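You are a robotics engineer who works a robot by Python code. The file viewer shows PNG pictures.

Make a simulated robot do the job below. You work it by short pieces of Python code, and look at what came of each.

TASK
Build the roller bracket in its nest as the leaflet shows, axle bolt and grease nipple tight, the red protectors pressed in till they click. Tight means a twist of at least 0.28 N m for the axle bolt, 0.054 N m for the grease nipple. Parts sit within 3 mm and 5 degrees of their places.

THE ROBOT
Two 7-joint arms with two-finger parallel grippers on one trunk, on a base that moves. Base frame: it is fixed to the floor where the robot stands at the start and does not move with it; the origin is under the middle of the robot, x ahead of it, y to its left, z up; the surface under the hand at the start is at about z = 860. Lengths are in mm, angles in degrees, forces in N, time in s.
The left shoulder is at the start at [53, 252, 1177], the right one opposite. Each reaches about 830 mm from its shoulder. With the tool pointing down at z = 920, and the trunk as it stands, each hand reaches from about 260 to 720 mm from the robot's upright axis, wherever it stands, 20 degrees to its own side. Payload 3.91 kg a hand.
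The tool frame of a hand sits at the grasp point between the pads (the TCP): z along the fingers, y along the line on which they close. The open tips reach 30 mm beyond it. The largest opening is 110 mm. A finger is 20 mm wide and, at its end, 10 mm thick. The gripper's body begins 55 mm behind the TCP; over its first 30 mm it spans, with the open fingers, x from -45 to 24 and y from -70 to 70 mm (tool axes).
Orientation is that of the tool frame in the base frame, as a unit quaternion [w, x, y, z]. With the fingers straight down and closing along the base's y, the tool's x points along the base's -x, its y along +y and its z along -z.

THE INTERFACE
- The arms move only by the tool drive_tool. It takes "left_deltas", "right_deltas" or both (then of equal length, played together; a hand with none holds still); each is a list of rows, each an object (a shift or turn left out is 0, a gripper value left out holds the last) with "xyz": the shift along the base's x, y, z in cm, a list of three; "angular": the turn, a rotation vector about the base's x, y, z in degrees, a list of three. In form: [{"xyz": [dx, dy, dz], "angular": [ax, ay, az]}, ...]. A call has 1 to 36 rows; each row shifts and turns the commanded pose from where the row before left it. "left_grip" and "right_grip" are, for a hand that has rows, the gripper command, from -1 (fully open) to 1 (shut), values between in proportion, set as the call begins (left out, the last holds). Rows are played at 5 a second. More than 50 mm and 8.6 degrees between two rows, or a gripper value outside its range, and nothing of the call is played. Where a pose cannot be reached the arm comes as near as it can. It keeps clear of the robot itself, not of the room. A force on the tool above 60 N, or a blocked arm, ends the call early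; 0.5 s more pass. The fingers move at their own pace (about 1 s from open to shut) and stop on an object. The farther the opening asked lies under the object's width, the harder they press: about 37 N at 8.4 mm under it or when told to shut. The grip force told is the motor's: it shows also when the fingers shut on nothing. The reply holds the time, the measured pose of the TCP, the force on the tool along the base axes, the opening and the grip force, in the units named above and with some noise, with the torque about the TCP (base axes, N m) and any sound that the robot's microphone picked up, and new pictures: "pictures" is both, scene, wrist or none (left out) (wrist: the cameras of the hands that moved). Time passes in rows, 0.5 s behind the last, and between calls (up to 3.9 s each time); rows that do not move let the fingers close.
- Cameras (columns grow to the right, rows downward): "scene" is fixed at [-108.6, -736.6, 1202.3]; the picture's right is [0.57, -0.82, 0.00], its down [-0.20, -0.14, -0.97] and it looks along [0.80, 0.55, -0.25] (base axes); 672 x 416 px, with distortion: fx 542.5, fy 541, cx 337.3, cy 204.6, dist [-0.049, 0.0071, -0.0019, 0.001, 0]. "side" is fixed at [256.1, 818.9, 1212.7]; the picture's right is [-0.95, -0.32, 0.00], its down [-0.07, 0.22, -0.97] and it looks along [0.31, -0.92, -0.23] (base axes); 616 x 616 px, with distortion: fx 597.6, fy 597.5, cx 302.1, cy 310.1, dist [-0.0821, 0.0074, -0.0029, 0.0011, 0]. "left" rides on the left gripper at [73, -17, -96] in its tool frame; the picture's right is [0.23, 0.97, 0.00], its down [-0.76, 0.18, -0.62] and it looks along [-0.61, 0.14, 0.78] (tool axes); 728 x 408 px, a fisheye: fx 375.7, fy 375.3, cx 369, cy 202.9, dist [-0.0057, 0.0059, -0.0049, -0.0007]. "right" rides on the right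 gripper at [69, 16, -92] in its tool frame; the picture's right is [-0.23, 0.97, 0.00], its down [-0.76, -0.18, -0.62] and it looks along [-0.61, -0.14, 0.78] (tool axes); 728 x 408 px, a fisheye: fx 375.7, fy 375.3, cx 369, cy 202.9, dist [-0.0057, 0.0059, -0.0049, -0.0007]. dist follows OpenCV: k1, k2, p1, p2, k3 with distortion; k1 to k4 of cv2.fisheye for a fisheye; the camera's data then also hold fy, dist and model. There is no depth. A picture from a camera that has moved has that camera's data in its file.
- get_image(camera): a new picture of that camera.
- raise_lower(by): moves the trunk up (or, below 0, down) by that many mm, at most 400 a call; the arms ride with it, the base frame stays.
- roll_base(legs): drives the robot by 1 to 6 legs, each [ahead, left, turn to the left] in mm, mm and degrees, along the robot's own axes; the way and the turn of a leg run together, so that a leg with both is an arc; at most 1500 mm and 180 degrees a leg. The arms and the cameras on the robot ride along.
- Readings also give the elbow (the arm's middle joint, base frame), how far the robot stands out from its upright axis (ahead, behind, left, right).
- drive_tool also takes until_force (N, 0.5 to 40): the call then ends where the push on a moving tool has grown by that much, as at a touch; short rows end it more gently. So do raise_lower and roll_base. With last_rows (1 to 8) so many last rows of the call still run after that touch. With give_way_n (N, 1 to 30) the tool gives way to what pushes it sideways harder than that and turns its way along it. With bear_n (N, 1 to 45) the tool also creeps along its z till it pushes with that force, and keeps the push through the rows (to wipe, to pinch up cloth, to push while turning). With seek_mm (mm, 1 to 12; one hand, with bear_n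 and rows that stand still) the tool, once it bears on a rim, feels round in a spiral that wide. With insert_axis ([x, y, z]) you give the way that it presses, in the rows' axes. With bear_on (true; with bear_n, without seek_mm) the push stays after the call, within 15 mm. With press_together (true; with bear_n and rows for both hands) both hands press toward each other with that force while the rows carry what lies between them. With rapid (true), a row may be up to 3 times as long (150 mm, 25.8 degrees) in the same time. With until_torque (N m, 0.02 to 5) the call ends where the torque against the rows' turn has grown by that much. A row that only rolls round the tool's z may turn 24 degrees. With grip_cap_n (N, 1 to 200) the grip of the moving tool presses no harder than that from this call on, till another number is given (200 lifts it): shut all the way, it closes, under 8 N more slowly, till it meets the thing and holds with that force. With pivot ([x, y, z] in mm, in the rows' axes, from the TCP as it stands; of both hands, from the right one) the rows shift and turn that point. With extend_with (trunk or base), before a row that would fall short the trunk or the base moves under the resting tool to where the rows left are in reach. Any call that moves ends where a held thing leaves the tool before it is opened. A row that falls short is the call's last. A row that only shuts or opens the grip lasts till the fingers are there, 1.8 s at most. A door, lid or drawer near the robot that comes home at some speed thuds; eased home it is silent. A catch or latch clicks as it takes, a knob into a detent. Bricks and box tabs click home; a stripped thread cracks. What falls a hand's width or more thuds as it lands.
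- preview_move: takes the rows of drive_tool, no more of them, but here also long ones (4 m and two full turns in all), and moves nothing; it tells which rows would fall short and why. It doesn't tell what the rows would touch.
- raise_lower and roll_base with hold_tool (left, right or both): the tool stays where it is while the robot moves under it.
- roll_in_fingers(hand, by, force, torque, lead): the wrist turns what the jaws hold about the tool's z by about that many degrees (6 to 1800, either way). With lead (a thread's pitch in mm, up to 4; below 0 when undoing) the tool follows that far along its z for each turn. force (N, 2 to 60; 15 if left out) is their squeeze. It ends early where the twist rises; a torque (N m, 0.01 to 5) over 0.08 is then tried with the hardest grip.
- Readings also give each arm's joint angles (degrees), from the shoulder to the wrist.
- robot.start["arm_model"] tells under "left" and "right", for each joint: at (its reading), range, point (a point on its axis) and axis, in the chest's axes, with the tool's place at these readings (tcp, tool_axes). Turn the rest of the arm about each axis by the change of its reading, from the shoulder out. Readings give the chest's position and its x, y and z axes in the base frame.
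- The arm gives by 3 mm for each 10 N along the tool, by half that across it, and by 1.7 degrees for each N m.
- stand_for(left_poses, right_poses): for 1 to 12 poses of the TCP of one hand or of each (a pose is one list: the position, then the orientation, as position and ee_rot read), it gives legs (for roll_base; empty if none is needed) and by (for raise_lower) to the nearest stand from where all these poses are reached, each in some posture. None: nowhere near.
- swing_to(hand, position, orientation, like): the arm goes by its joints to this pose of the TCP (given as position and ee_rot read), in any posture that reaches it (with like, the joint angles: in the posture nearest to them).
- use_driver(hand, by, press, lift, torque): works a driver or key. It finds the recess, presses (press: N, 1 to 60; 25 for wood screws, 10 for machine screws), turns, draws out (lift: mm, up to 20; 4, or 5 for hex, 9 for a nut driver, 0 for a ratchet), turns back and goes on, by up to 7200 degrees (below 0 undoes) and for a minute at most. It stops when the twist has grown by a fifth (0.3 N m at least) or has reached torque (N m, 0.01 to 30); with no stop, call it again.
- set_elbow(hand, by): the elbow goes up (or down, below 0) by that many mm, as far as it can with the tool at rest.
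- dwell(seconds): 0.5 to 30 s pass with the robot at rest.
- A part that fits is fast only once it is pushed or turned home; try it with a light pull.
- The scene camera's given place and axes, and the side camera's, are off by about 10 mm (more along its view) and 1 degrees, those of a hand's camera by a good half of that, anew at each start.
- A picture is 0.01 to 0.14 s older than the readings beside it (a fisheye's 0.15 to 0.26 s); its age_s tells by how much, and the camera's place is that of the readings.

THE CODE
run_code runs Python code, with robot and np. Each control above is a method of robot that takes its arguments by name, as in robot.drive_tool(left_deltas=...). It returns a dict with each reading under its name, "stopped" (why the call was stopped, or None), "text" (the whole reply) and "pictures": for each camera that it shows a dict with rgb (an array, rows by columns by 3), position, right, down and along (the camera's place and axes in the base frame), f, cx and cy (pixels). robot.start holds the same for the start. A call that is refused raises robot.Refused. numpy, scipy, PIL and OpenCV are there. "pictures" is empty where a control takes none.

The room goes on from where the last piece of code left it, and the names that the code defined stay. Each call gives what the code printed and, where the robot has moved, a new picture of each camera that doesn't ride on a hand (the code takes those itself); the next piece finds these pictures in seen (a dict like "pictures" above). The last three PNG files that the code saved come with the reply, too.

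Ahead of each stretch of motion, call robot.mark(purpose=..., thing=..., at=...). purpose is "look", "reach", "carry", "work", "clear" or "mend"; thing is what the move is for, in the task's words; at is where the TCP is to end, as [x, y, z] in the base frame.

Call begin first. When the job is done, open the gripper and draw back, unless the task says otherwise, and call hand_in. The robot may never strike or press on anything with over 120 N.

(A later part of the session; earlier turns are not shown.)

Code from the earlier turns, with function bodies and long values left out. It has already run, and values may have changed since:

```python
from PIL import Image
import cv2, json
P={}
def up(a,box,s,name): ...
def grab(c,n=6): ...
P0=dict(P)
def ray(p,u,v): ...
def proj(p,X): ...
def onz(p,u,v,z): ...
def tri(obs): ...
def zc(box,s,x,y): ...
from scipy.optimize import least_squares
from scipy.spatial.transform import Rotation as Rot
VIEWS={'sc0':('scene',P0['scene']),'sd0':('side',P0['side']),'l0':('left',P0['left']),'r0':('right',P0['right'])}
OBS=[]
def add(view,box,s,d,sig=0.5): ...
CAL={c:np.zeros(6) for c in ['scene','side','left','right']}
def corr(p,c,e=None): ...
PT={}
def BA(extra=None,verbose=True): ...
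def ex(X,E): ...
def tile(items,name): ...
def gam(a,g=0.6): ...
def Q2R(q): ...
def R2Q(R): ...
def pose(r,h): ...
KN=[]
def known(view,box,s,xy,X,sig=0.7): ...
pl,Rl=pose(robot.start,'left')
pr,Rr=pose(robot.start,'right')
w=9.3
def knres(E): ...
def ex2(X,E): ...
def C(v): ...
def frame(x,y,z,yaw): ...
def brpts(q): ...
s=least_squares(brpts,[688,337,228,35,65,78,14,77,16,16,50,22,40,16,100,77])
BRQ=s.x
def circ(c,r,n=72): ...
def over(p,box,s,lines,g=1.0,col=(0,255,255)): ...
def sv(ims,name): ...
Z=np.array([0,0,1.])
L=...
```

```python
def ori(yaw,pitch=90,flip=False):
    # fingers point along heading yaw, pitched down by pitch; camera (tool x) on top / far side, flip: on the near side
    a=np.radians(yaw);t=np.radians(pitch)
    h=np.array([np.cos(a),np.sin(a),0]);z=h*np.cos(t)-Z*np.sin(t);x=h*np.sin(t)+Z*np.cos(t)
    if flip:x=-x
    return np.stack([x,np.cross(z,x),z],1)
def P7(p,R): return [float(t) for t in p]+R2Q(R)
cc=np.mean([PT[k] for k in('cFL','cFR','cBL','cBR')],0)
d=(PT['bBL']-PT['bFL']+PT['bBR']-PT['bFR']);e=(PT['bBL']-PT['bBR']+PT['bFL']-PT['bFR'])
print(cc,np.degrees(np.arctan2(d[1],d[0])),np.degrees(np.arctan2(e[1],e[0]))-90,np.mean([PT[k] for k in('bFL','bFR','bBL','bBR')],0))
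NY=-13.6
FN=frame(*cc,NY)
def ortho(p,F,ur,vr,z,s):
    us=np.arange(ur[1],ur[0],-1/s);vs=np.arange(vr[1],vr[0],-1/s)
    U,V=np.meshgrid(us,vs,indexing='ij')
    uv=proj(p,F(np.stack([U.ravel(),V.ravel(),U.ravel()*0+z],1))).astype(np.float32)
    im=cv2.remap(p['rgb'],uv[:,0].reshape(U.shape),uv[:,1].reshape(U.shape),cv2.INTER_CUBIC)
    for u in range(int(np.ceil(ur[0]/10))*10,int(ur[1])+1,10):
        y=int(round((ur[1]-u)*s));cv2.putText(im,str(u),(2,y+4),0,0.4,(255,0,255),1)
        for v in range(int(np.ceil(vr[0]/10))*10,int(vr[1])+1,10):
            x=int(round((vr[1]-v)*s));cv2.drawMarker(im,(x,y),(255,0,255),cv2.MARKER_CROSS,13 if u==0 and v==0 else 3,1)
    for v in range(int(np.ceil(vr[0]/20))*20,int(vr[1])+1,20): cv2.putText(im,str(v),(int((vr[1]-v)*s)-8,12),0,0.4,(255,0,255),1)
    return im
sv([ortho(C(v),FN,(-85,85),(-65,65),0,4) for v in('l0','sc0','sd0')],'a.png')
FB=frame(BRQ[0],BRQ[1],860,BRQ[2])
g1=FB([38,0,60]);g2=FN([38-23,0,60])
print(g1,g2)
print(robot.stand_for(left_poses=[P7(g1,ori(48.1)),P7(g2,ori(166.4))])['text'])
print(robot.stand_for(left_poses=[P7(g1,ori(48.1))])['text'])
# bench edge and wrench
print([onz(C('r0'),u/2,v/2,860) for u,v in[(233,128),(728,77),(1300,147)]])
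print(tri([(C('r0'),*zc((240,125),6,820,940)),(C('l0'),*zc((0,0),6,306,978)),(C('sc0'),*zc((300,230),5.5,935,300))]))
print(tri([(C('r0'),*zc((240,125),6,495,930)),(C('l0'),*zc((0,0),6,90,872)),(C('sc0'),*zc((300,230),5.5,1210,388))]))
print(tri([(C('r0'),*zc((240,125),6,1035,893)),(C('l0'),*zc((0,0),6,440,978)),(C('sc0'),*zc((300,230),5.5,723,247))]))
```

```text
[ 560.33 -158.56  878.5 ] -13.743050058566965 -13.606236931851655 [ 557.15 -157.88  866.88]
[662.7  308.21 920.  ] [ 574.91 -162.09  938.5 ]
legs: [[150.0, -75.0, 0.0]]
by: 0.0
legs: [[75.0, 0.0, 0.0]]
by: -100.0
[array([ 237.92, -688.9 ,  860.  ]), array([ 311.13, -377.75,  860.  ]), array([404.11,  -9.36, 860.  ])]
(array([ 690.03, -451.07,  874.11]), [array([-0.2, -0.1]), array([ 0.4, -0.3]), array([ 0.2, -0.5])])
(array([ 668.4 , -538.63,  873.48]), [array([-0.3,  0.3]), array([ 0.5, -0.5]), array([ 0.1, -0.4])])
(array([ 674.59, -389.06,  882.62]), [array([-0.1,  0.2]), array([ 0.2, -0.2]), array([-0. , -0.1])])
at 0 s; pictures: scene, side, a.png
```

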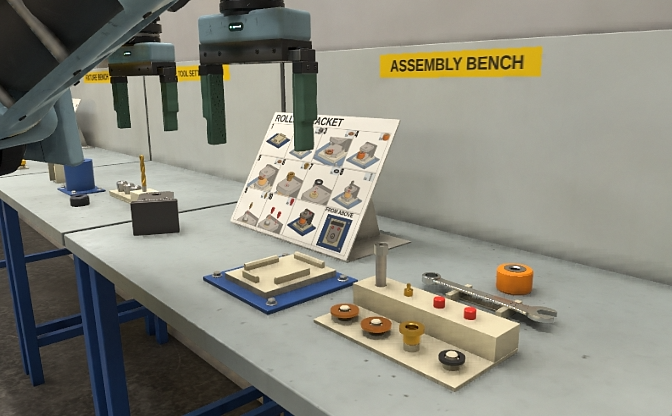

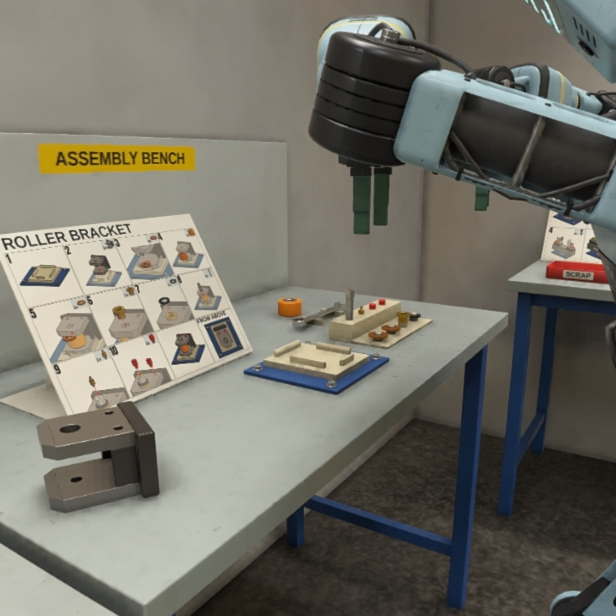

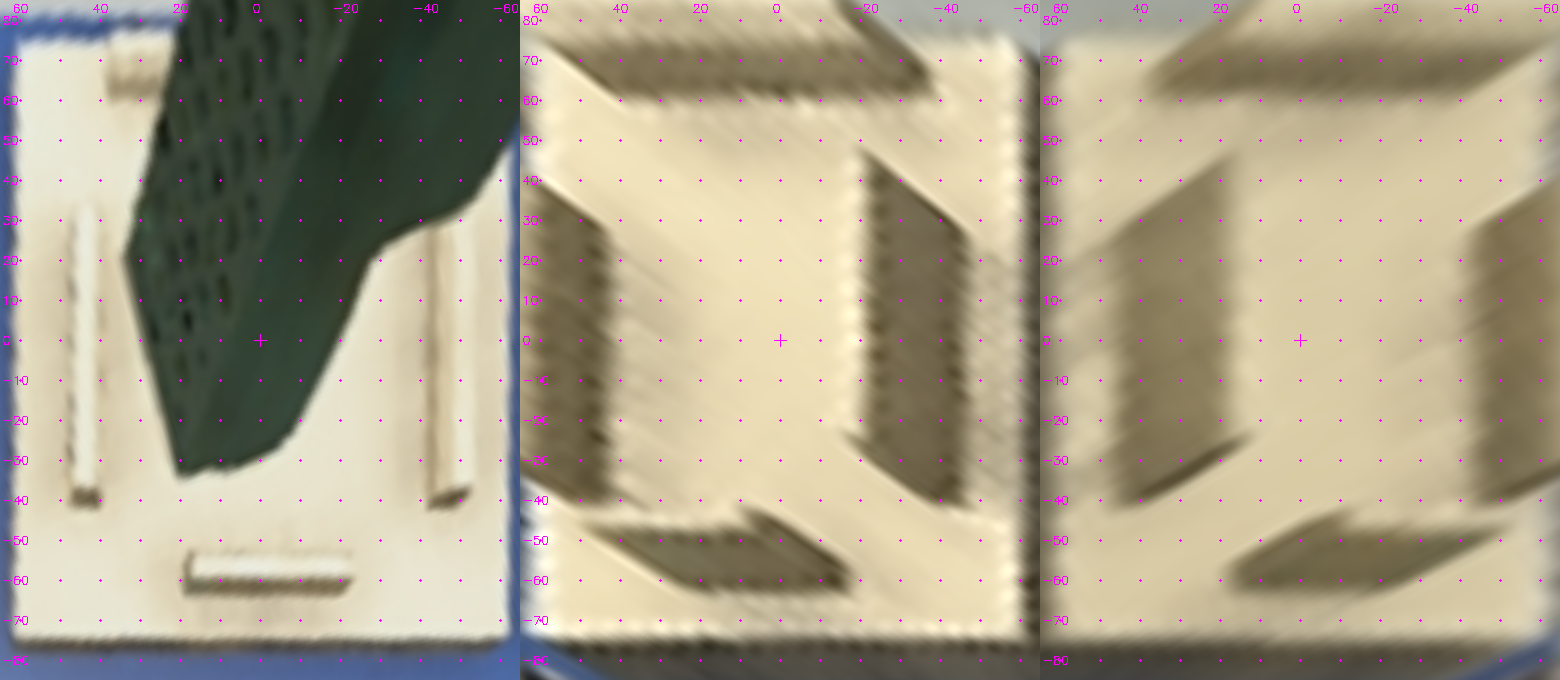

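```python
Rz=lambda a:Rot.from_euler('z',a,degrees=True).as_matrix()
U=Rz(NY)[:,0];V=Rz(NY)[:,1]
HOLE=FN([-22.4,0,0]);print(HOLE)
def tipP(t,R): return np.array(t)-30*R[:,2]
Rp=ori(NY,27);Rd=ori(NY,90);R33=ori(NY,33)
rp=[(tipP(PT['w1']+8*U+3*Z,Rp),Rp),(tipP(PT['w1']-40*U+60*Z,Rp),Rp),(tipP(HOLE-60*U+45*Z,Rp),Rp),(tipP(HOLE+8*U+25*Z,Rp),Rp),(tipP(HOLE-60*U+45*Z,Rp),Rp),(tipP(PT['w2']+130*Z,R33),R33),(tipP(PT['rol']-27*Z,R33),R33),(PT['w2']+25*Z,Rd),(HOLE-44*U+80*Z,Rd),(PT['bw']+25*Z,Rd),(PT['bolt']+70*Z,Rd),(HOLE+220*Z,Rd)]
lp=[(HOLE+36*U+65*Z,ori(NY+180,78)),(PT['bush']+22*Z,ori(NY-40,90,True)),(HOLE+130*Z,ori(NY,90,True))]
def rows_between(p0,R0,L):
    out=[]
    for p,R in L:
        out.append({'xyz':[float(t) for t in (p-p0)/10],'angular':[float(t) for t in Rot.from_matrix(R@R0.T).as_rotvec(degrees=True)]});p0,R0=p,R
    return out
for uB,vB,hd in[(100,-180,-13.6),(90,-160,-20)]:
    o=uB*U+vB*V;T=Rz(-hd)
    tr=lambda L:[(T@(p-o),T@R) for p,R in L]
    print(uB,vB,hd,o,robot.stand_for(right_poses=[P7(*a) for a in tr(rp)])['text'],robot.stand_for(left_poses=[P7(*a) for a in tr(lp)])['text'])
    for sg in(1,-1):
        mid=(np.array([400,-250,1100.]),ori(sg*90,80))
        r=robot.preview_move(right_deltas=rows_between(pr,Rr,[mid]+tr(rp)));print(sg,r['text'])
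for pit in(90,82,75):
    r=robot.preview_move(left_deltas=rows_between(pl,Rl,[(FB([45,0,150]),ori(48.1,pit)),(FB([36,0,65]),ori(48.1,pit))]));print(pit,r['text'])
print(r.keys())
```

```text
[ 538.55 -153.29  878.5 ]
100 -180 -13.6 [  54.87 -198.47   -0.  ] legs: [[-150.0, 0.0, 0.0], [0.0, 0.0, 30.0]]
by: 0.0 legs: [[75.0, -75.0, 0.0]]
by: 0.0
1 right hand would fall short: row 2, 3, 4, 5, 6, 7, 8, 9, 10, 11, 12, 13 (row 2: joint 1, 2, 5 at its end (1 is at the shoulder); short by 73.0 mm and 25.0 degrees; no clear posture reaches the last pose from here; it does with the base 212.0 mm ahead and 212.0 to the left; with extend_with the robot looks for a place from which the rows are in reach)
-1 right hand would fall short: row 1, 2, 3, 4, 5, 6, 7, 8, 9, 10, 11, 12, 13 (row 1: joint 6, 7 at its end (1 is at the shoulder); short by 49.0 mm and 28.0 degrees; no clear posture reaches the last pose from here; it does with the base 212.0 mm ahead and 212.0 to the left; with extend_with the robot looks for a place from which the rows are in reach)
90 -160 -20 [  49.85 -176.68   -0.  ] legs: [[-150.0, 75.0, 0.0], [0.0, 0.0, 30.0]]
by: 0.0 legs: [[75.0, -75.0, 0.0]]
by: 0.0
1 right hand would fall short: row 2, 3, 4, 5, 6, 7, 8, 9, 10, 11, 12, 13 (row 2: joint 1, 2 at its end (1 is at the shoulder); short by 84.0 mm and 25.0 degrees; no clear posture reaches the last pose from here; it does with the base 212.0 mm ahead and 212.0 to the left; with extend_with the robot looks for a place from which the rows are in reach)
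-1 right hand would fall short: row 1, 2, 3, 4, 5, 6, 7, 8, 9, 10, 11, 12, 13 (row 1: joint 6, 7 at its end (1 is at the shoulder); short by 49.0 mm and 28.0 degrees; no clear posture reaches the last pose from here; it does with the base 212.0 mm ahead and 212.0 to the left; with extend_with the robot looks for a place from which the rows are in reach)
90 every row is in reach
82 every row is in reach
75 every row is in reach
dict_keys(['stopped', 'text', 'every row is in reach', 'pictures'])
at 0 s; pictures: scene, side
```

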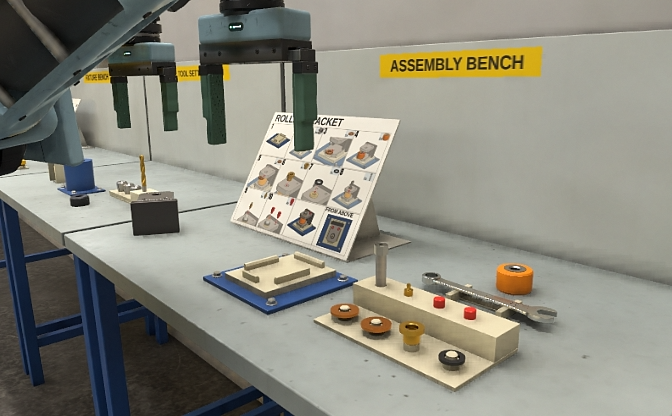

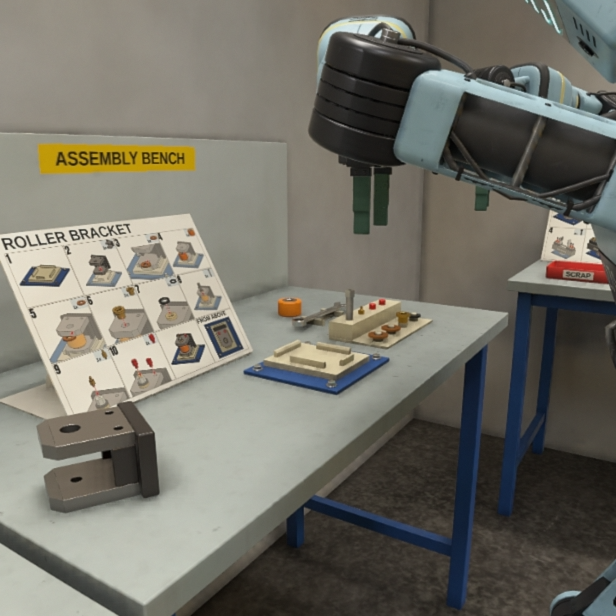

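```python
AM=robot.start['arm_model']
CH0=(np.array(robot.start['chest position']),np.array(robot.start['chest axes']).T)
def rod(a,t):
    a=a/np.linalg.norm(a);K=np.array([[0,-a[2],a[1]],[a[2],0,-a[0]],[-a[1],a[0],0]]);t=np.radians(t)
    return np.eye(3)+np.sin(t)*K+(1-np.cos(t))*K@K
def fk(h,q,ch=CH0,full=False):
    m=AM[h];R=ch[1].copy();t=ch[0].copy();pts=[];axs=[]
    for i in range(7):
        a=np.array(m['axis'][i]);p=np.array(m['point'][i])
        pts.append(R@p+t);axs.append(R@a)
        Ri=rod(a,q[i]-m['at'][i]);t=t+R@(p-Ri@p);R=R@Ri
    p=R@np.array(m['tcp'])+t;Rt=R@np.array(m['tool_axes']).T
    return (p,Rt,np.array(pts),np.array(axs)) if full else (p,Rt)
def ik(h,p,R,q0,ch=CH0,it=60,center=0.0):
    q=np.array(q0,float);lim=np.array(AM[h]['range']);mid=lim.mean(1);hw=(lim[:,1]-lim[:,0])/2
    for k in range(it):
        pp,RR,pts,axs=fk(h,q,ch,True)
        e=np.concatenate([(p-pp)/200,Rot.from_matrix(R@RR.T).as_rotvec()])
        if np.linalg.norm(e)<1e-4 and (center==0 or k>it-10): break
        J=np.concatenate([np.cross(axs,pp-pts)/200,axs],1).T
        Jp=J.T@np.linalg.inv(J@J.T+1e-3*np.eye(6));dq=np.degrees(Jp@e)
        if center and k<it-10: dq+=(np.eye(7)-Jp@J)@(-center*((q-mid)/hw)**5*20)
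        n=np.abs(dq).max()
        if n>20:dq*=20/n
        q=np.clip(q+dq,lim[:,0],lim[:,1])
    return q,np.linalg.norm(e)*200,np.minimum(q-lim[:,0],lim[:,1]-q).min(),pts[3]
def chest(x,y,hd,dz=0): return (Rz(hd)@CH0[0]+[x,y,dz],Rz(hd)@CH0[1])
print(fk('right',AM['right']['at'])[0],fk('right',[0]*7),fk('right',[22.6,0,0,90,0,0,0]),fk('left',[22.6,0,0,90,0,0,0]),sep='\n')
rng=np.random.default_rng(0)
def sols(h,p,R,ch,n=12):
    lim=np.array(AM[h]['range']);out=[]
    for i in range(n):
        q,e,m,el=ik(h,p,R,rng.uniform(lim[:,0],lim[:,1])*0.7,ch,80,1)
        if e<1 and not any(np.abs(q-o[0]).max()<30 for o in out): out.append((q,m,el))
    return sorted(out,key=lambda o:-o[1])
names='w1 w1up pre hole pre w2up roller w2d holed bw boltup holeup'.split()
for uB,vB,hd in[(60,-100,-13.6)]:
    o=uB*U+vB*V;ch=chest(o[0],o[1],hd);T=Rz(-hd)
    for n,(p,R) in zip(names,rp):
        print(n,robot.stand_for(right_poses=[P7(T@(p-o),T@R)])['legs'],[(list(q.round().astype(int).tolist()),int(m),el.round().tolist()) for q,m,el in sols('right',p,R,ch)[:3]])
```

```text
[ 298.52 -360.   1167.45]
(array([-267.04, -251.91,  410.8 ]), array([[-0.92, -0.  , -0.38],
       [-0.  ,  1.  ,  0.  ],
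       [ 0.38,  0.  , -0.92]]))
(array([ 579.35, -251.9 ,  814.04]), array([[-0., -0.,  1.],
       [ 0.,  1.,  0.],
       [-1.,  0., -0.]]))
(array([579.29, 252.09, 814.07]), array([[-0., -0.,  1.],
       [ 0.,  1.,  0.],
       [-1.,  0., -0.]]))
w1 [] [([53, 32, -66, 126, -19, -84, -110], 18, [145.0, -555.0, 926.0])]
w1up [] [([48, 29, -60, 139, -20, -96, -120], 5, [133.0, -535.0, 908.0])]
pre [] [([43, -7, -68, 111, -41, -96, -125], 16, [165.0, -333.0, 875.0]), ([117, -13, -121, 111, -146, 102, 135], 9, [359.0, -346.0, 1186.0]), ([28, -15, -57, 111, 128, 82, 42], 8, [95.0, -272.0, 864.0])]
hole [] [([59, -2, -72, 101, -26, -93, -112], 21, [235.0, -379.0, 916.0]), ([37, -14, -52, 101, 135, 77, 46], 9, [143.0, -291.0, 874.0]), ([110, -7, -118, 101, -156, 94, 123], 8, [359.0, -382.0, 1147.0])]
pre [] [([44, -7, -68, 111, -41, -96, -125], 16, [166.0, -334.0, 876.0]), ([117, -13, -121, 111, -146, 102, 135], 9, [359.0, -346.0, 1186.0]), ([28, -15, -57, 111, 128, 82, 42], 8, [95.0, -272.0, 864.0])]
w2up [] [([-42, 140, 51, 141, 28, -79, -63], 2, [223.0, -619.0, 1277.0]), ([102, 50, -90, 141, 22, -91, -89], 2, [199.0, -652.0, 1134.0]), ([32, -23, -7, 141, -21, -93, 167], 0, [136.0, -258.0, 881.0])]
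roller [[75.0, 0.0, 0.0]] [([92, 28, -87, 64, 22, -39, -110], 50, [278.0, -561.0, 1071.0]), ([96, 28, -95, 64, -156, 38, 76], 7, [284.0, -562.0, 1087.0]), ([69, -23, 37, 64, -17, -43, 152], 0, [291.0, -316.0, 980.0])]
w2d [] [([107, 38, -97, 101, -96, 81, 63], 34, [253.0, -612.0, 1146.0]), ([105, 39, -94, 101, 82, -83, -117], 32, [251.0, -612.0, 1137.0])]
holed [[150.0, 0.0, 0.0]] [([112, 0, -95, 82, 90, -85, -98], 22, [357.0, -417.0, 1173.0]), ([116, 0, -99, 82, -86, 82, 82], 22, [357.0, -415.0, 1190.0])]
bw [] [([104, 55, -92, 102, -97, 82, 47], 33, [173.0, -667.0, 1142.0]), ([102, 55, -90, 102, 82, -83, -133], 32, [172.0, -666.0, 1137.0]), ([-43, 136, 41, 102, -77, 56, 46], 11, [207.0, -637.0, 1259.0])]
boltup [[75.0, 0.0, 0.0]] [([123, 24, -98, 80, -80, 88, 56], 27, [305.0, -545.0, 1229.0]), ([119, 24, -92, 80, 96, -91, -124], 23, [307.0, -547.0, 1213.0])]
holeup [[0.0, 0.0, 15.0]] [([126, -3, -90, 67, 103, -95, -109], 19, [350.0, -395.0, 1256.0]), ([130, -4, -96, 67, -71, 91, 70], 19, [345.0, -393.0, 1275.0])]
at 0 s; pictures: scene, side
```

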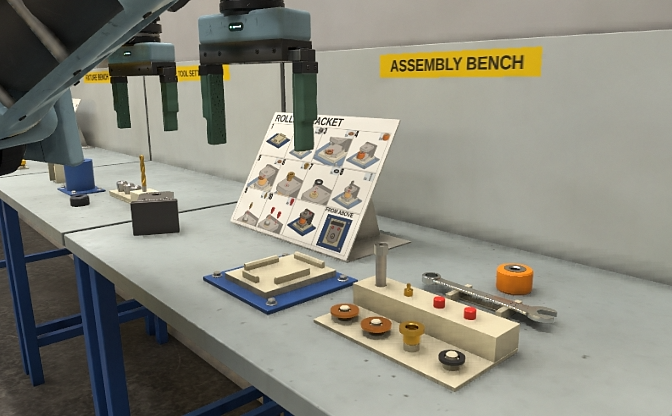

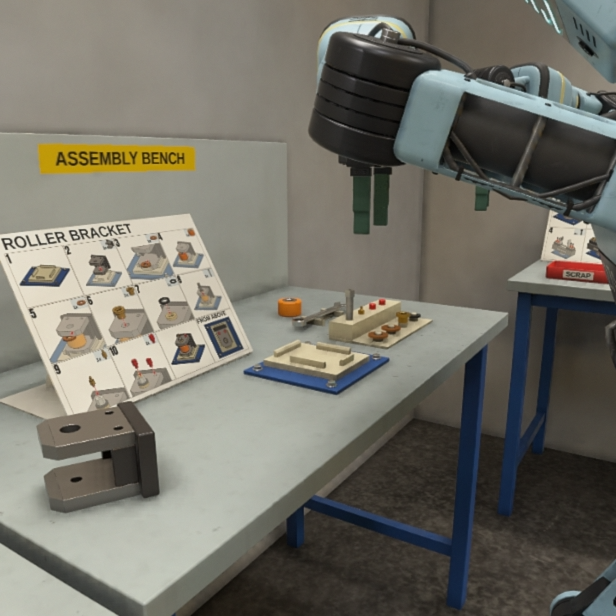

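```python
import time
t0=time.time()
seedP=[50,20,-50,110,-20,-70,-120];seedD=[107,30,-95,95,85,-85,-110]
LP={'brk':(HOLE+36*U+100*Z,ori(NY+180,90),[125,0,-85,70,100,-95,40]),'bush':(tipP(PT['bush']-4*Z,ori(-70,50)),ori(-70,50),[100,0,-85,70,-90,50,90])}
for uB,vB,hd in[(0,0,0),(60,-30,0),(60,-60,-10),(90,-60,-13.6),(90,-100,-13.6),(120,-60,-20),(120,-100,-20),(140,-60,-28)]:
    o=uB*U+vB*V;ch=chest(o[0],o[1],hd);s=''
    for i,(n,(p,R)) in enumerate(zip(names,rp)):
        if i in(4,5):continue
        q,e,m,el=ik('right',p,R,seedP if i<7 else seedD,ch,60,1);s+=f' {n}:{int(m) if e<1 else "X"}'
    for n,(p,R,sd) in LP.items():
        S=sols('left',p,R,ch,5);s+=f' L{n}:{(int(S[0][1]),S[0][0].round().tolist()) if S else "X"}'
    print(uB,vB,hd,s)
print(time.time()-t0)
```

```text
0 0 0  w1:13 w1up:X pre:13 hole:23 roller:56 w2d:32 holed:29 bw:20 boltup:20 holeup:19 Lbrk:X Lbush:X
60 -30 0  w1:4 w1up:X pre:11 hole:20 roller:61 w2d:28 holed:30 bw:30 boltup:21 holeup:20 Lbrk:X Lbush:X
60 -60 -10  w1:12 w1up:X pre:19 hole:22 roller:61 w2d:32 holed:30 bw:32 boltup:23 holeup:21 Lbrk:(27, [114.0, 9.0, -93.0, 75.0, 92.0, -87.0, 63.0]) Lbush:(3, [99.0, -20.0, -96.0, 63.0, -122.0, 48.0, 34.0])
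90 -60 -13.6  w1:11 w1up:X pre:20 hole:21 roller:59 w2d:32 holed:30 bw:32 boltup:23 holeup:21 Lbrk:(28, [115.0, 17.0, -94.0, 88.0, 92.0, -86.0, 71.0]) Lbush:(8, [100.0, -14.0, -98.0, 75.0, -128.0, 51.0, 46.0])
90 -100 -13.6  w1:14 w1up:0 pre:14 hole:19 roller:55 w2d:32 holed:23 bw:32 boltup:24 holeup:21 Lbrk:X Lbush:X
120 -60 -20  w1:11 w1up:X pre:17 hole:21 roller:53 w2d:32 holed:23 bw:32 boltup:24 holeup:21 Lbrk:(29, [115.0, 27.0, -95.0, 103.0, 92.0, -86.0, 82.0]) Lbush:(16, [100.0, -7.0, -98.0, 87.0, 45.0, -57.0, -123.0])
120 -100 -20  w1:14 w1up:1 pre:11 hole:15 roller:48 w2d:32 holed:16 bw:32 boltup:24 holeup:14 Lbrk:(30, [117.0, 34.0, -98.0, 107.0, -88.0, 84.0, -101.0]) Lbush:X
140 -60 -28  w1:13 w1up:X pre:15 hole:17 roller:43 w2d:32 holed:15 bw:32 boltup:24 holeup:13 Lbrk:(28, [117.0, 39.0, -97.0, 115.0, -88.0, 85.0, -90.0]) Lbush:(24, [99.0, 1.0, -97.0, 97.0, 40.0, -64.0, -114.0])
2.856947898864746
at 0 s; pictures: none, as the robot has not moved
```

```python
from scipy.spatial.transform import Slerp
for i in range(3):
    p=robot.get_image(camera='left')['pictures']['left'];print(p['position'],p['along'].round(4).tolist())
ST={'r':robot.start}
CMD={h:pose(robot.start,h) for h in('left','right')}
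def rep(r,hs=('left','right')):
    ST['r']=r
    print('t',r['time_s'],'stopped:',r['stopped'])
    for h in hs:
        p,R=pose(r,h)
        print(h,p,'err',p-CMD[h][0],'rot err',Rot.from_matrix(R@CMD[h][1].T).as_rotvec(degrees=True),'F',r[h+'_wrist_force'],'M',r[h+'_moment'],'gap',r[h+'_finger_gap'],r[h+'_finger_force'],'q',r[h+'_joint angles'])
    base=set(robot.start.keys())
    for l in r['text'].split('\n'):
        if l.split(':')[0] not in base: print('  >>',l)
def plan(h,wps,v=40,w=8.0,blend=0.25,ease=True,start=None,n=None):
    p0,R0=start or CMD[h];pts=[(p0,R0)]+[(np.array(p,float),R) for p,R in wps]
    d=[max(np.linalg.norm(b[0]-a[0])/v,np.linalg.norm(Rot.from_matrix(b[1]@a[1].T).as_rotvec(degrees=True))/w,1e-3) for a,b in zip(pts,pts[1:])]
    T=np.concatenate([[0],np.cumsum(d)]);Pp=np.array([p for p,_ in pts]);sl=Slerp(T,Rot.from_matrix([R for _,R in pts]))
    lin=lambda t:np.array([np.interp(t,T,Pp[:,k]) for k in range(3)])
    def at(t):
        for i in range(1,len(T)-1):
            b=blend*min(d[i-1],d[i])*2
            b=min(b,0.5*min(d[i-1],d[i]))
            if abs(t-T[i])<b:
                s=(t-T[i]+b)/(2*b);return (1-s)**2*lin(T[i]-b)+2*s*(1-s)*Pp[i]+s*s*lin(T[i]+b)
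        return lin(t)
    N=n or 1
    while True:
        k=np.arange(N);sp=np.minimum(1,np.minimum(k+1,N-k)/3.) if ease else np.ones(N)
        if n or sp.sum()>=T[-1]:break
        N+=1
    ts=np.minimum(np.cumsum(sp)/sp.sum()*T[-1],T[-1])
    L=[(at(t),sl(t).as_matrix()) for t in ts]
    return rows_between(p0,R0,L),L
def gv(mm): return float(np.clip(1-2*mm/110,-1,1))
def go(h,wps,gap=None,v=40,w=8.0,hold=0,pre=True,blend=0.25,ease=True,**kw):
    rows,L=plan(h,wps,v,w,blend,ease);rows+=[{'xyz':[0,0,0]}]*hold
    assert len(rows)<=36,len(rows)
    if pre:
        t=robot.preview_move(**{h+'_deltas':rows})['text']
        assert 'every row is in reach' in t,t
    a={h+'_deltas':rows}
    if gap is not None:a[h+'_grip']=gv(gap)
    r=robot.drive_tool(**a,**kw)
    CMD[h]=L[-1];rep(r,[h])
    if r['stopped'] or 'bear_n' in kw or 'give_way_n' in kw: CMD[h]=pose(r,h)
    return r
def snap(name,c,n=5):
    VIEWS[name]=(c,grab(c,n));RD[name]=ST['r'];return C(name)
RD={k:robot.start for k in VIEWS}
Rb=ori(48.1,90)
rows,L=plan('left',[(FB([38,0,150]),Rb)]);print(len(rows),robot.preview_move(left_deltas=rows+[{'xyz':[0,0,-8.5]}])['text'])
print(ik('left',FB([38,0,65]),Rb,[110,20,-80,40,90,-85,-110],CH0,60,1))
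```

```text
[ 358.6  -12.9 1256.5] [0.6075, 0.1415, -0.7816]
[ 358.6  -12.9 1256.5] [0.6075, 0.1415, -0.7816]
[ 358.6  -12.9 1256.5] [0.6075, 0.1415, -0.7816]
19 every row is in reach
(array([ 104.4 ,   26.09,  -83.28,   43.74,   82.66,  -86.8 , -114.47]), np.float64(0.00041199249755188513), np.float64(28.197799411176376), array([ 361.45,  371.59, 1135.84]))
at 0 s; pictures: scene, side
```

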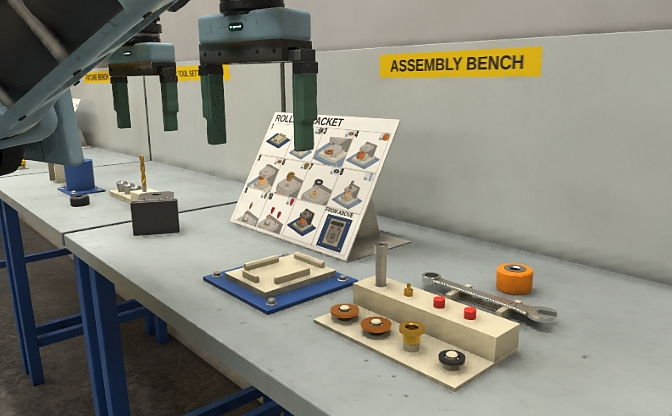

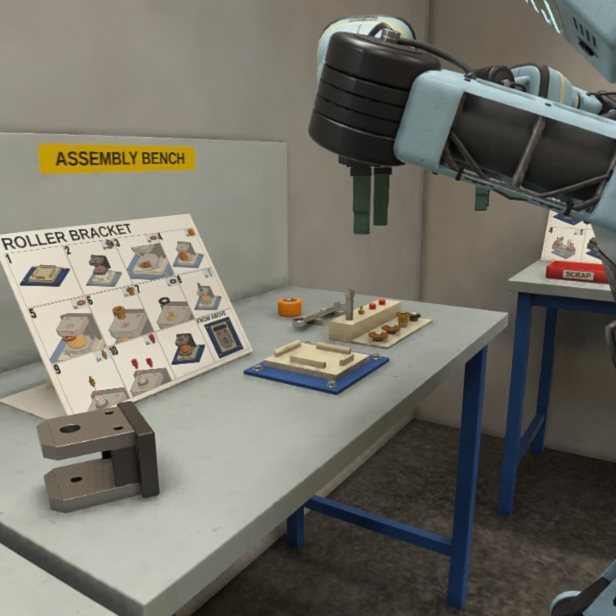

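```python
robot.mark(purpose='reach',thing='roller bracket body',at=FB([38,0,62]).tolist())
r=go('left',[(FB([38,0,150]),Rb)],hold=1)
print(r['text'])
snap('l1','left');snap('sd1','side');snap('sc1','scene')
def brlines(F,q=None):
    a,b,W,c,H,t,t2,hu,hv,wu,bt,BW,BH=(BRQ if q is None else q)[3:];h=W/2
    ol=lambda z:F([[b,h,z],[-a+c,h,z],[-a,h-c,z],[-a,-h+c,z],[-a+c,-h,z],[b,-h,z]])
    return [ol(H),ol(H-t),ol(t2),ol(0),F(circ([0,0,H],10.7)),F(circ([0,0,t2],6.5)),F(circ([hu,hv,H],5)),F(circ([hu,-hv,H],5)),F([[b,BW/2,BH],[b+bt,BW/2,BH],[b+bt,-BW/2,BH],[b,-BW/2,BH],[b,BW/2,BH]])]
def handlines(p,R,gap):
    L=[]
    for sg in(1,-1):
        g=sg*gap/2;L+=[[[10,g,-45],[10,g,30],[-10,g,30],[-10,g,-45]],[[10,g,30],[10,g+sg*10,30],[-10,g+sg*10,30],[-10,g,30]]]
    for z in(-55,-85):L.append([[24,70,z],[24,-70,z],[-45,-70,z],[-45,70,z],[24,70,z]])
    return [np.array(l,float)@R.T+p for l in L]
HL=handlines(*pose(r,'left'),110)
sv(over(C('l1'),(0,0,728,408),2,brlines(FB)+HL[:4],0.7),'a.png')
sv([over(C('sd1'),(0,200,220,530),3.2,brlines(FB)+HL,0.7),over(C('sc1'),(90,60,210,240),6,HL,0.7)],'b.png')
```

```text
t 4.5 stopped: None
left [ 662.8  309.7 1010.3] err [0.1  1.49 0.3 ] rot err [ 0.26 -0.01 -0.3 ] F [-0.4, 0.1, 0.0] M [0.02, 0.02, -0.02] gap 109.8 0.1 q [113.2, 27.2, -86.1, 45.7, 87.2, -93.5, -113.8]
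  >> left joints allow a turn about the tool's z of: [50.0, -280.0]
time_s: 4.5
left_position: [662.8, 309.7, 1010.3]
left_ee_rot: [-0.002, 0.914, 0.405, 0.001]
left_wrist_force: [-0.4, 0.1, 0.0]
left_moment: [0.02, 0.02, -0.02]
left_finger_gap: 109.8
left_finger_force: 0.1
left_joint angles: [113.2, 27.2, -86.1, 45.7, 87.2, -93.5, -113.8]
left_elbow: [362.7, 377.6, 1185.5]
right_position: [298.7, -360.3, 1166.1]
right_ee_rot: [0.0, 0.0, 1.0, 0.0]
right_wrist_force: [0.5, 0.1, -0.8]
right_moment: [0.01, 0.03, -0.01]
right_finger_gap: 110.0
right_finger_force: 0.0
right_joint angles: [27.8, 110.8, 22.3, 130.4, -56.2, 96.0, -134.5]
right_elbow: [69.2, -559.2, 1308.6]
left joints allow a turn about the tool's z of: [50.0, -280.0]
trunk travel left (down, up): [-436.0, 78.0]
robot x, y, heading: [-1.9, 0.8, -0.2]
stands out: [722.0, 280.0, 441.0, 638.0]
chest position: [34.6, 0.1, 1184.9]
chest axes: [[0.9238, 0.0, -0.3828], [0.0, 1.0, 0.0], [0.3828, 0.0, 0.9238]]
at 4 s; pictures: scene, side, a.png, b.png
```

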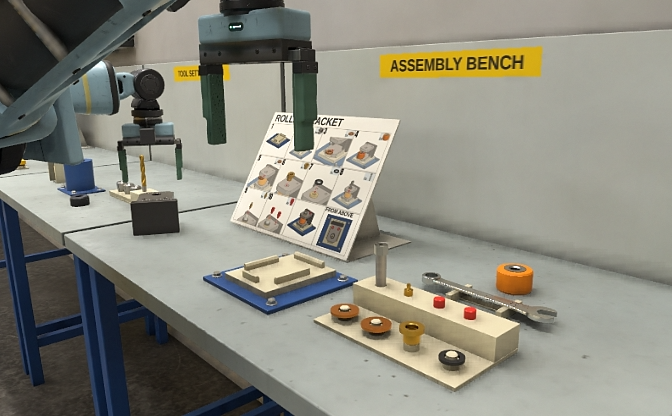

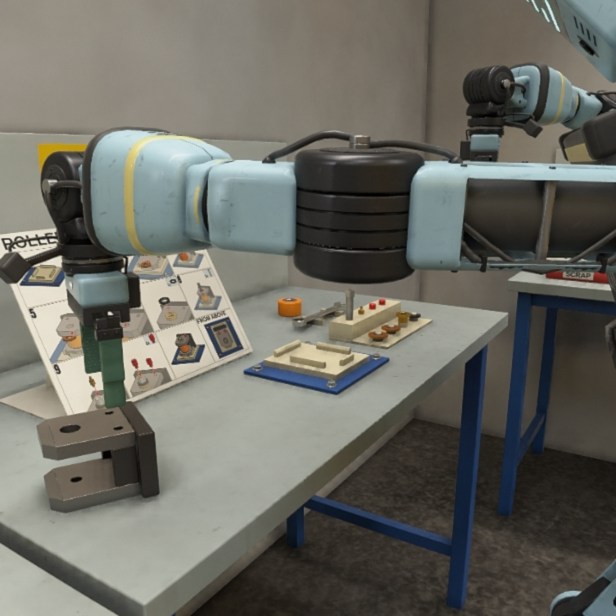

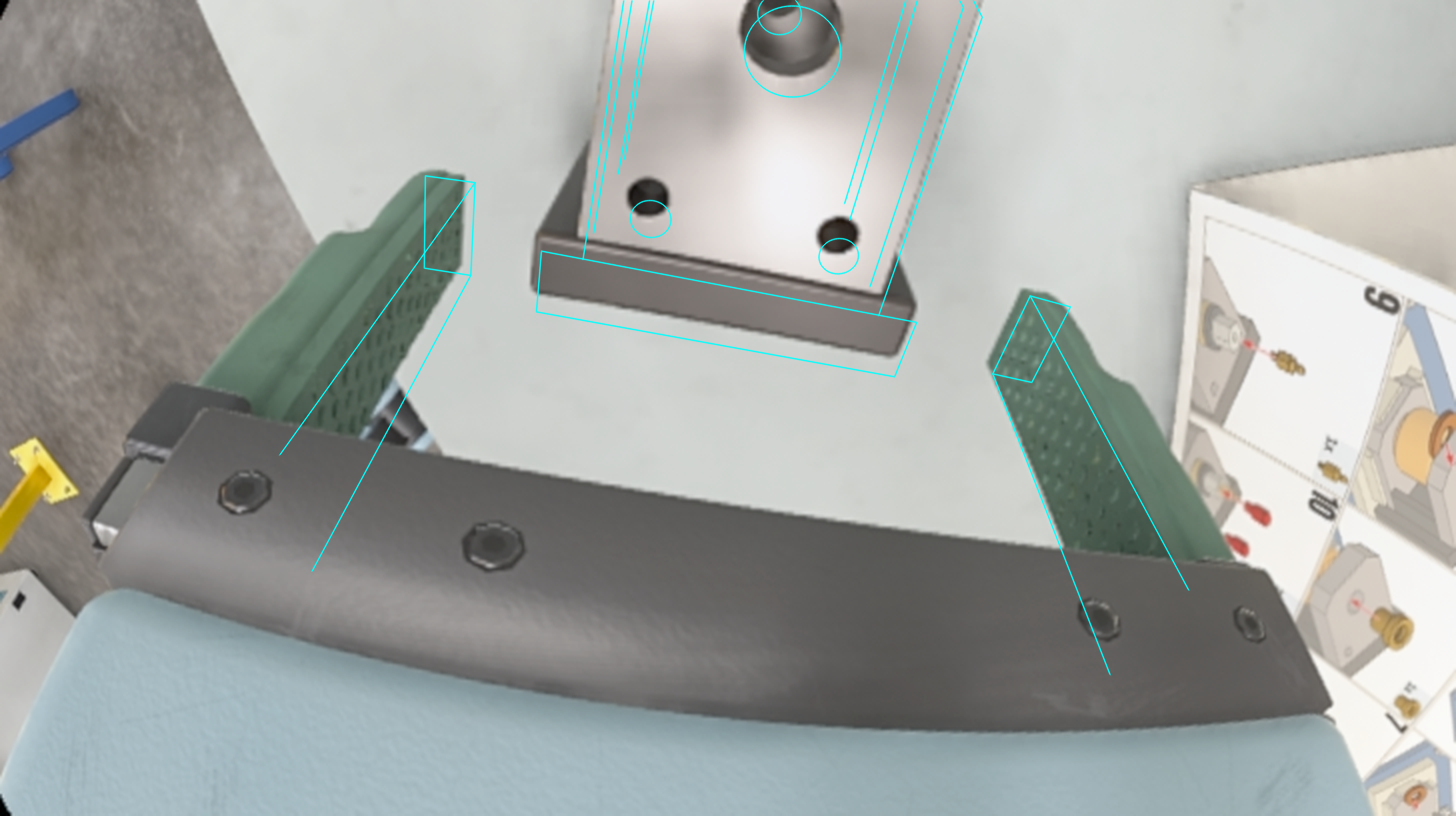

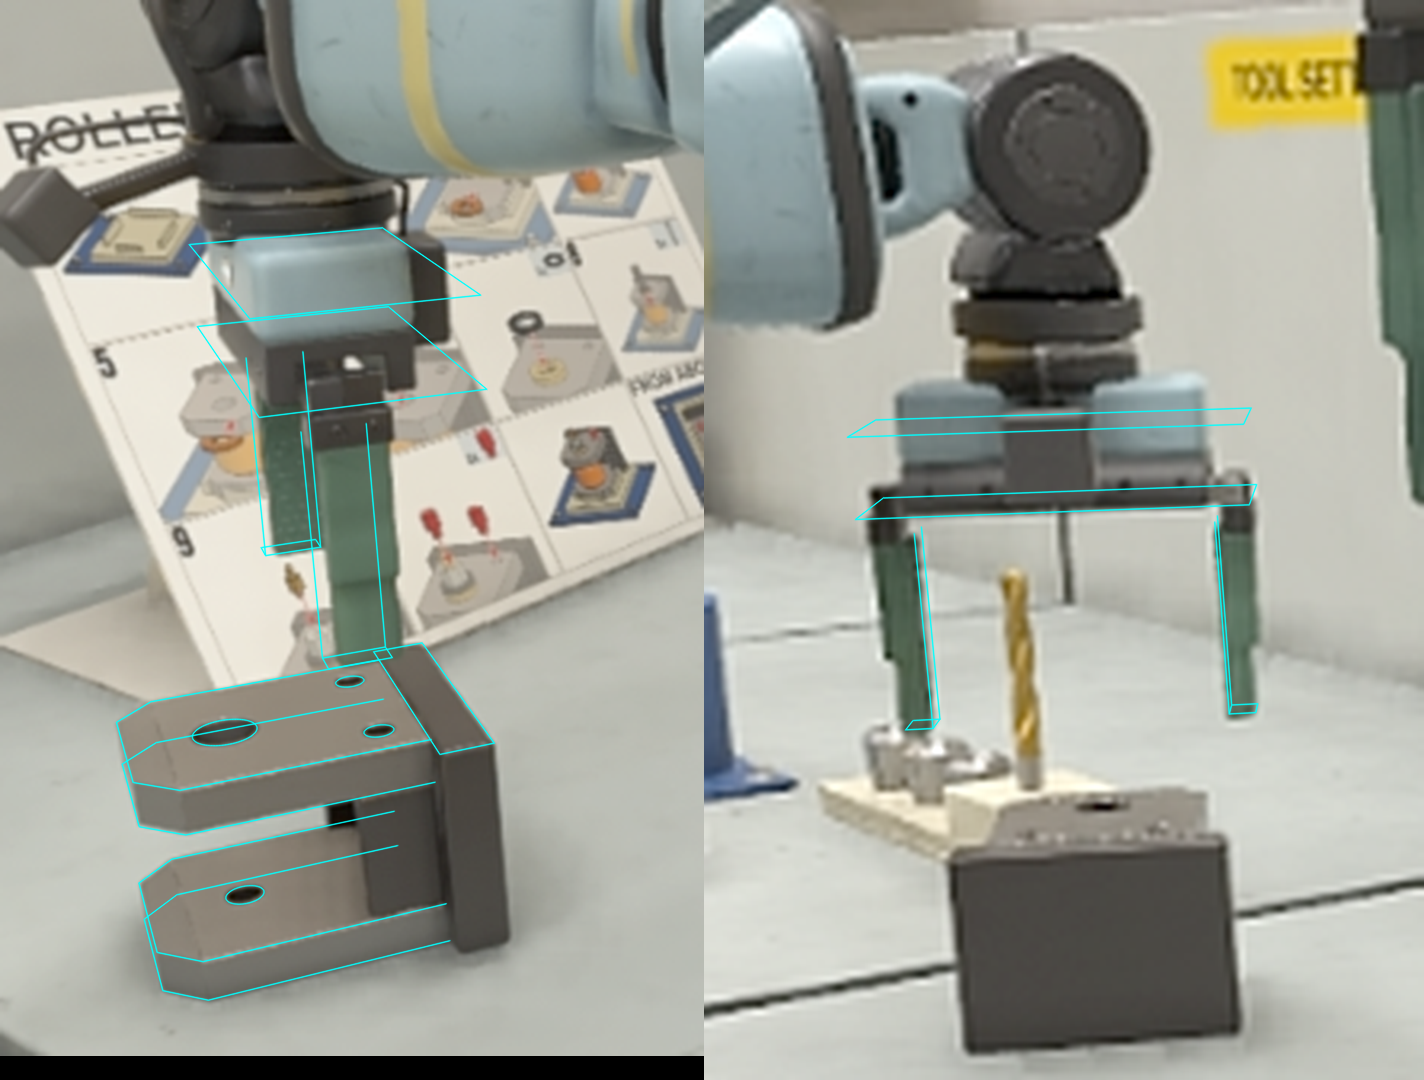

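```python
def camR(p): return np.stack([p['right'],p['down'],p['along']],1)
for v in('l0','l1'):
    p=VIEWS[v][1];a,R=pose(RD[v],'left');rr=RD[v]
    f=fk('left',rr['left_joint angles'],(np.array(rr['chest position']),np.array(rr['chest axes']).T))
    print(v,R.T@(p['position']-a),f[0]-a,f[1].T@(p['position']-f[0]),(R.T@camR(p)).round(4).tolist())
for i in range(3): print(robot.get_image(camera='left')['pictures']['left']['position'],robot.get_image(camera='right')['pictures']['right']['position'])
tile([(gam(VIEWS['l1'][1]['rgb'],0.8),(255,0,505,190),6)],'a.png')
tile([(VIEWS['l1'][1]['rgb'],(570,70,728,408),4)],'b.png')
```

```text
l0 [ 72.23 -15.26 -97.13] [0.32 0.05 1.07] [ 72.43 -15.65 -96.11] [[0.2264, -0.7612, -0.6078], [0.9741, 0.1788, 0.1387], [0.003, -0.6234, 0.7819]]
l1 [ 73.59 -17.3  -96.8 ] [ 0.37  0.26 -0.07] [ 73.21 -17.43 -96.82] [[0.226, -0.762, -0.6069], [0.9741, 0.1783, 0.1389], [0.0023, -0.6226, 0.7825]]
[ 699.4  375.4 1107.4] [ 230.2 -343.6 1259.3]
[ 699.4  375.4 1107.4] [ 230.2 -343.6 1259.3]
[ 699.4  375.4 1107.4] [ 230.2 -343.6 1259.3]
at 4 s; pictures: a.png, b.png
```

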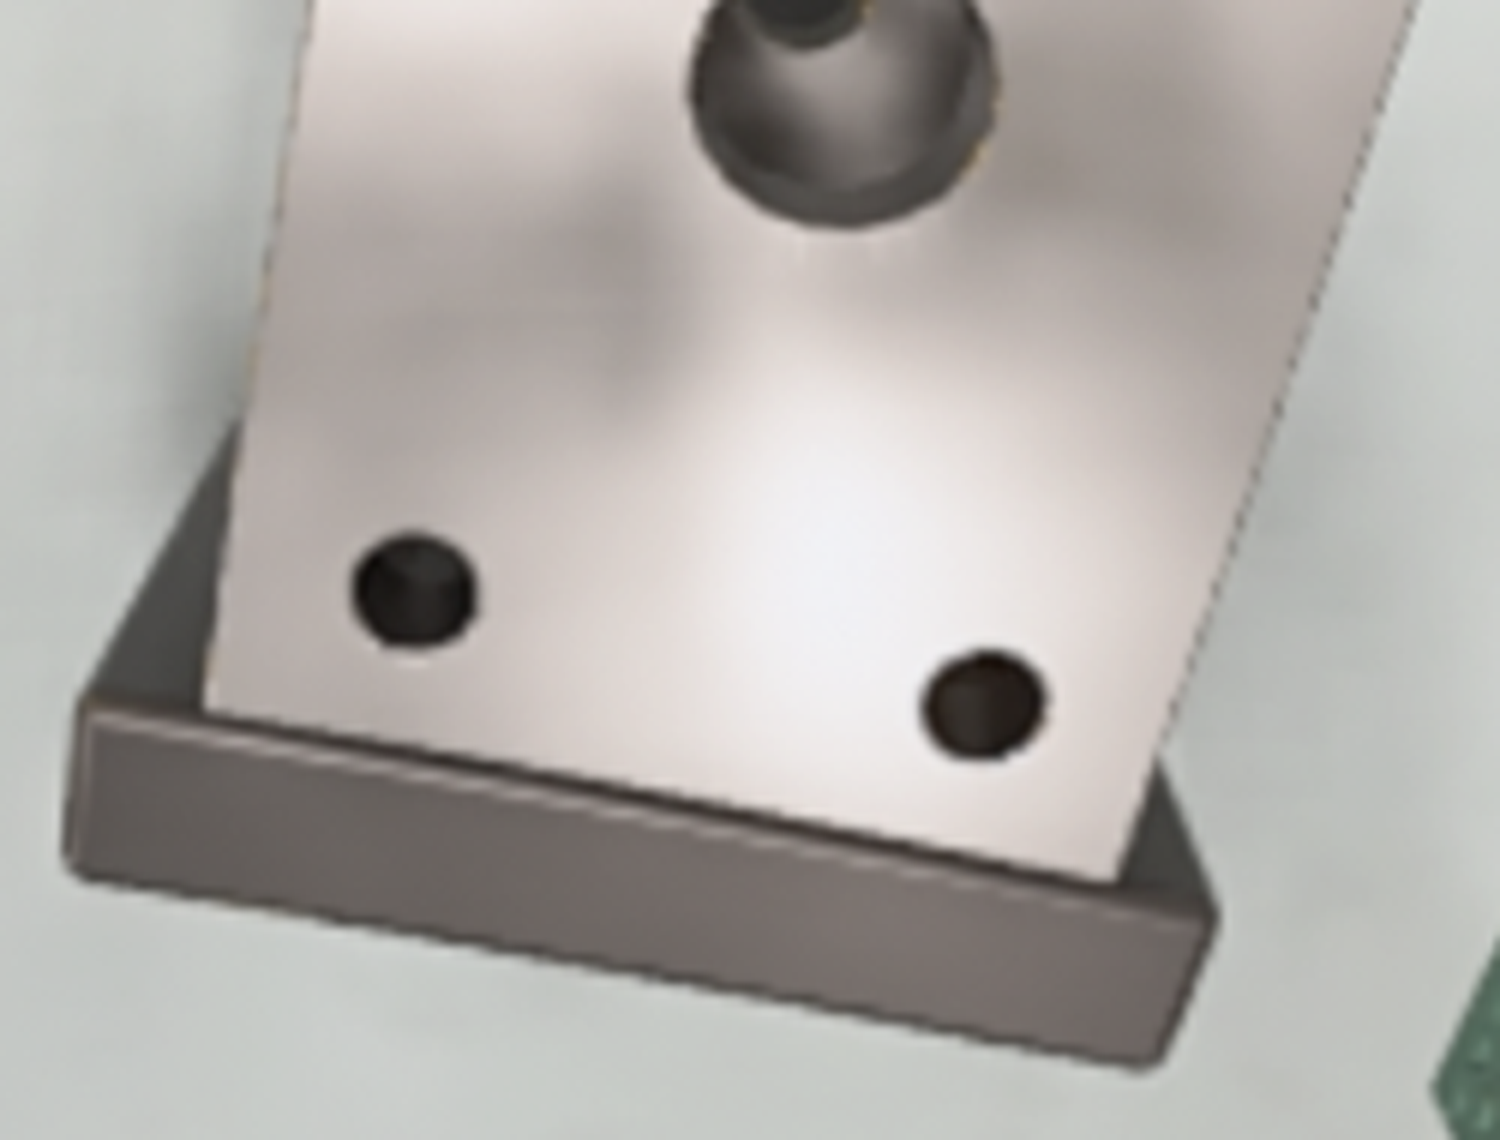

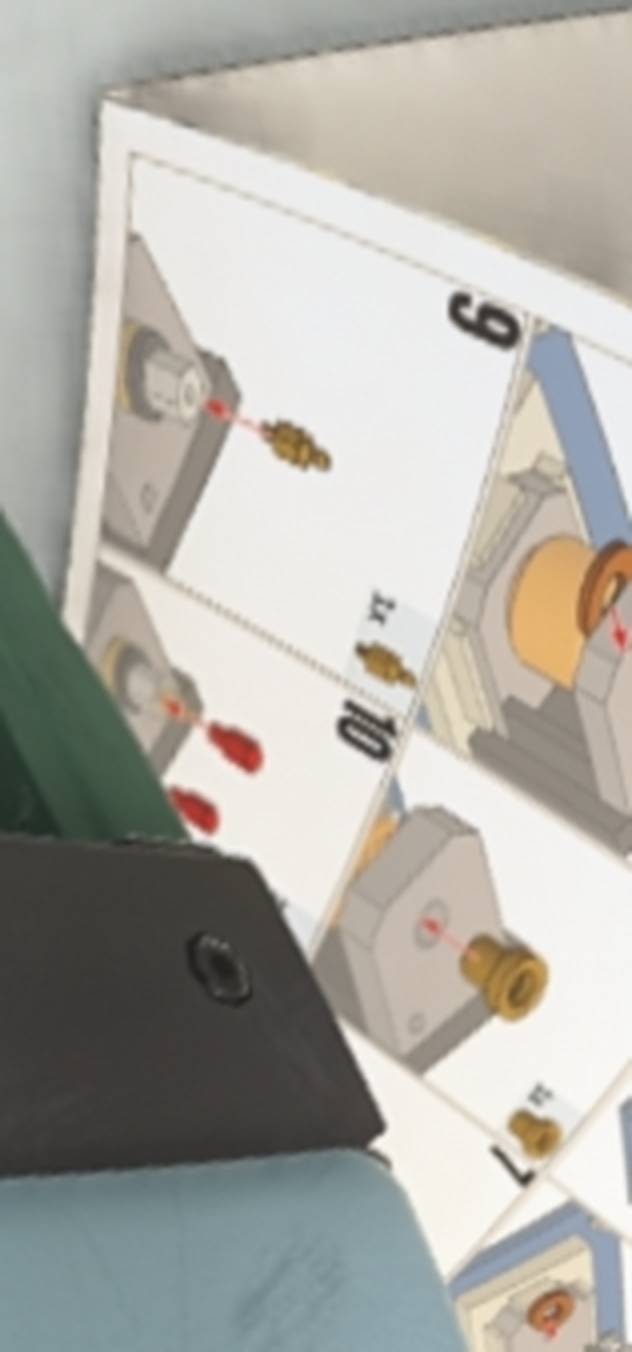

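```python
tile([(gam(P0['left']['rgb'],0.45),(90,180,290,300),7)],'a.png')
tile([(gam(P0['left']['rgb'],0.45),(470,130,670,330),6)],'b.png')
tile([(gam(P0['right']['rgb'],0.45),(160,290,280,370),6),(gam(P0['right']['rgb'],0.45),(480,220,630,340),6)],'c.png')
```

```text
at 4 s; pictures: a.png, b.png, c.png
```

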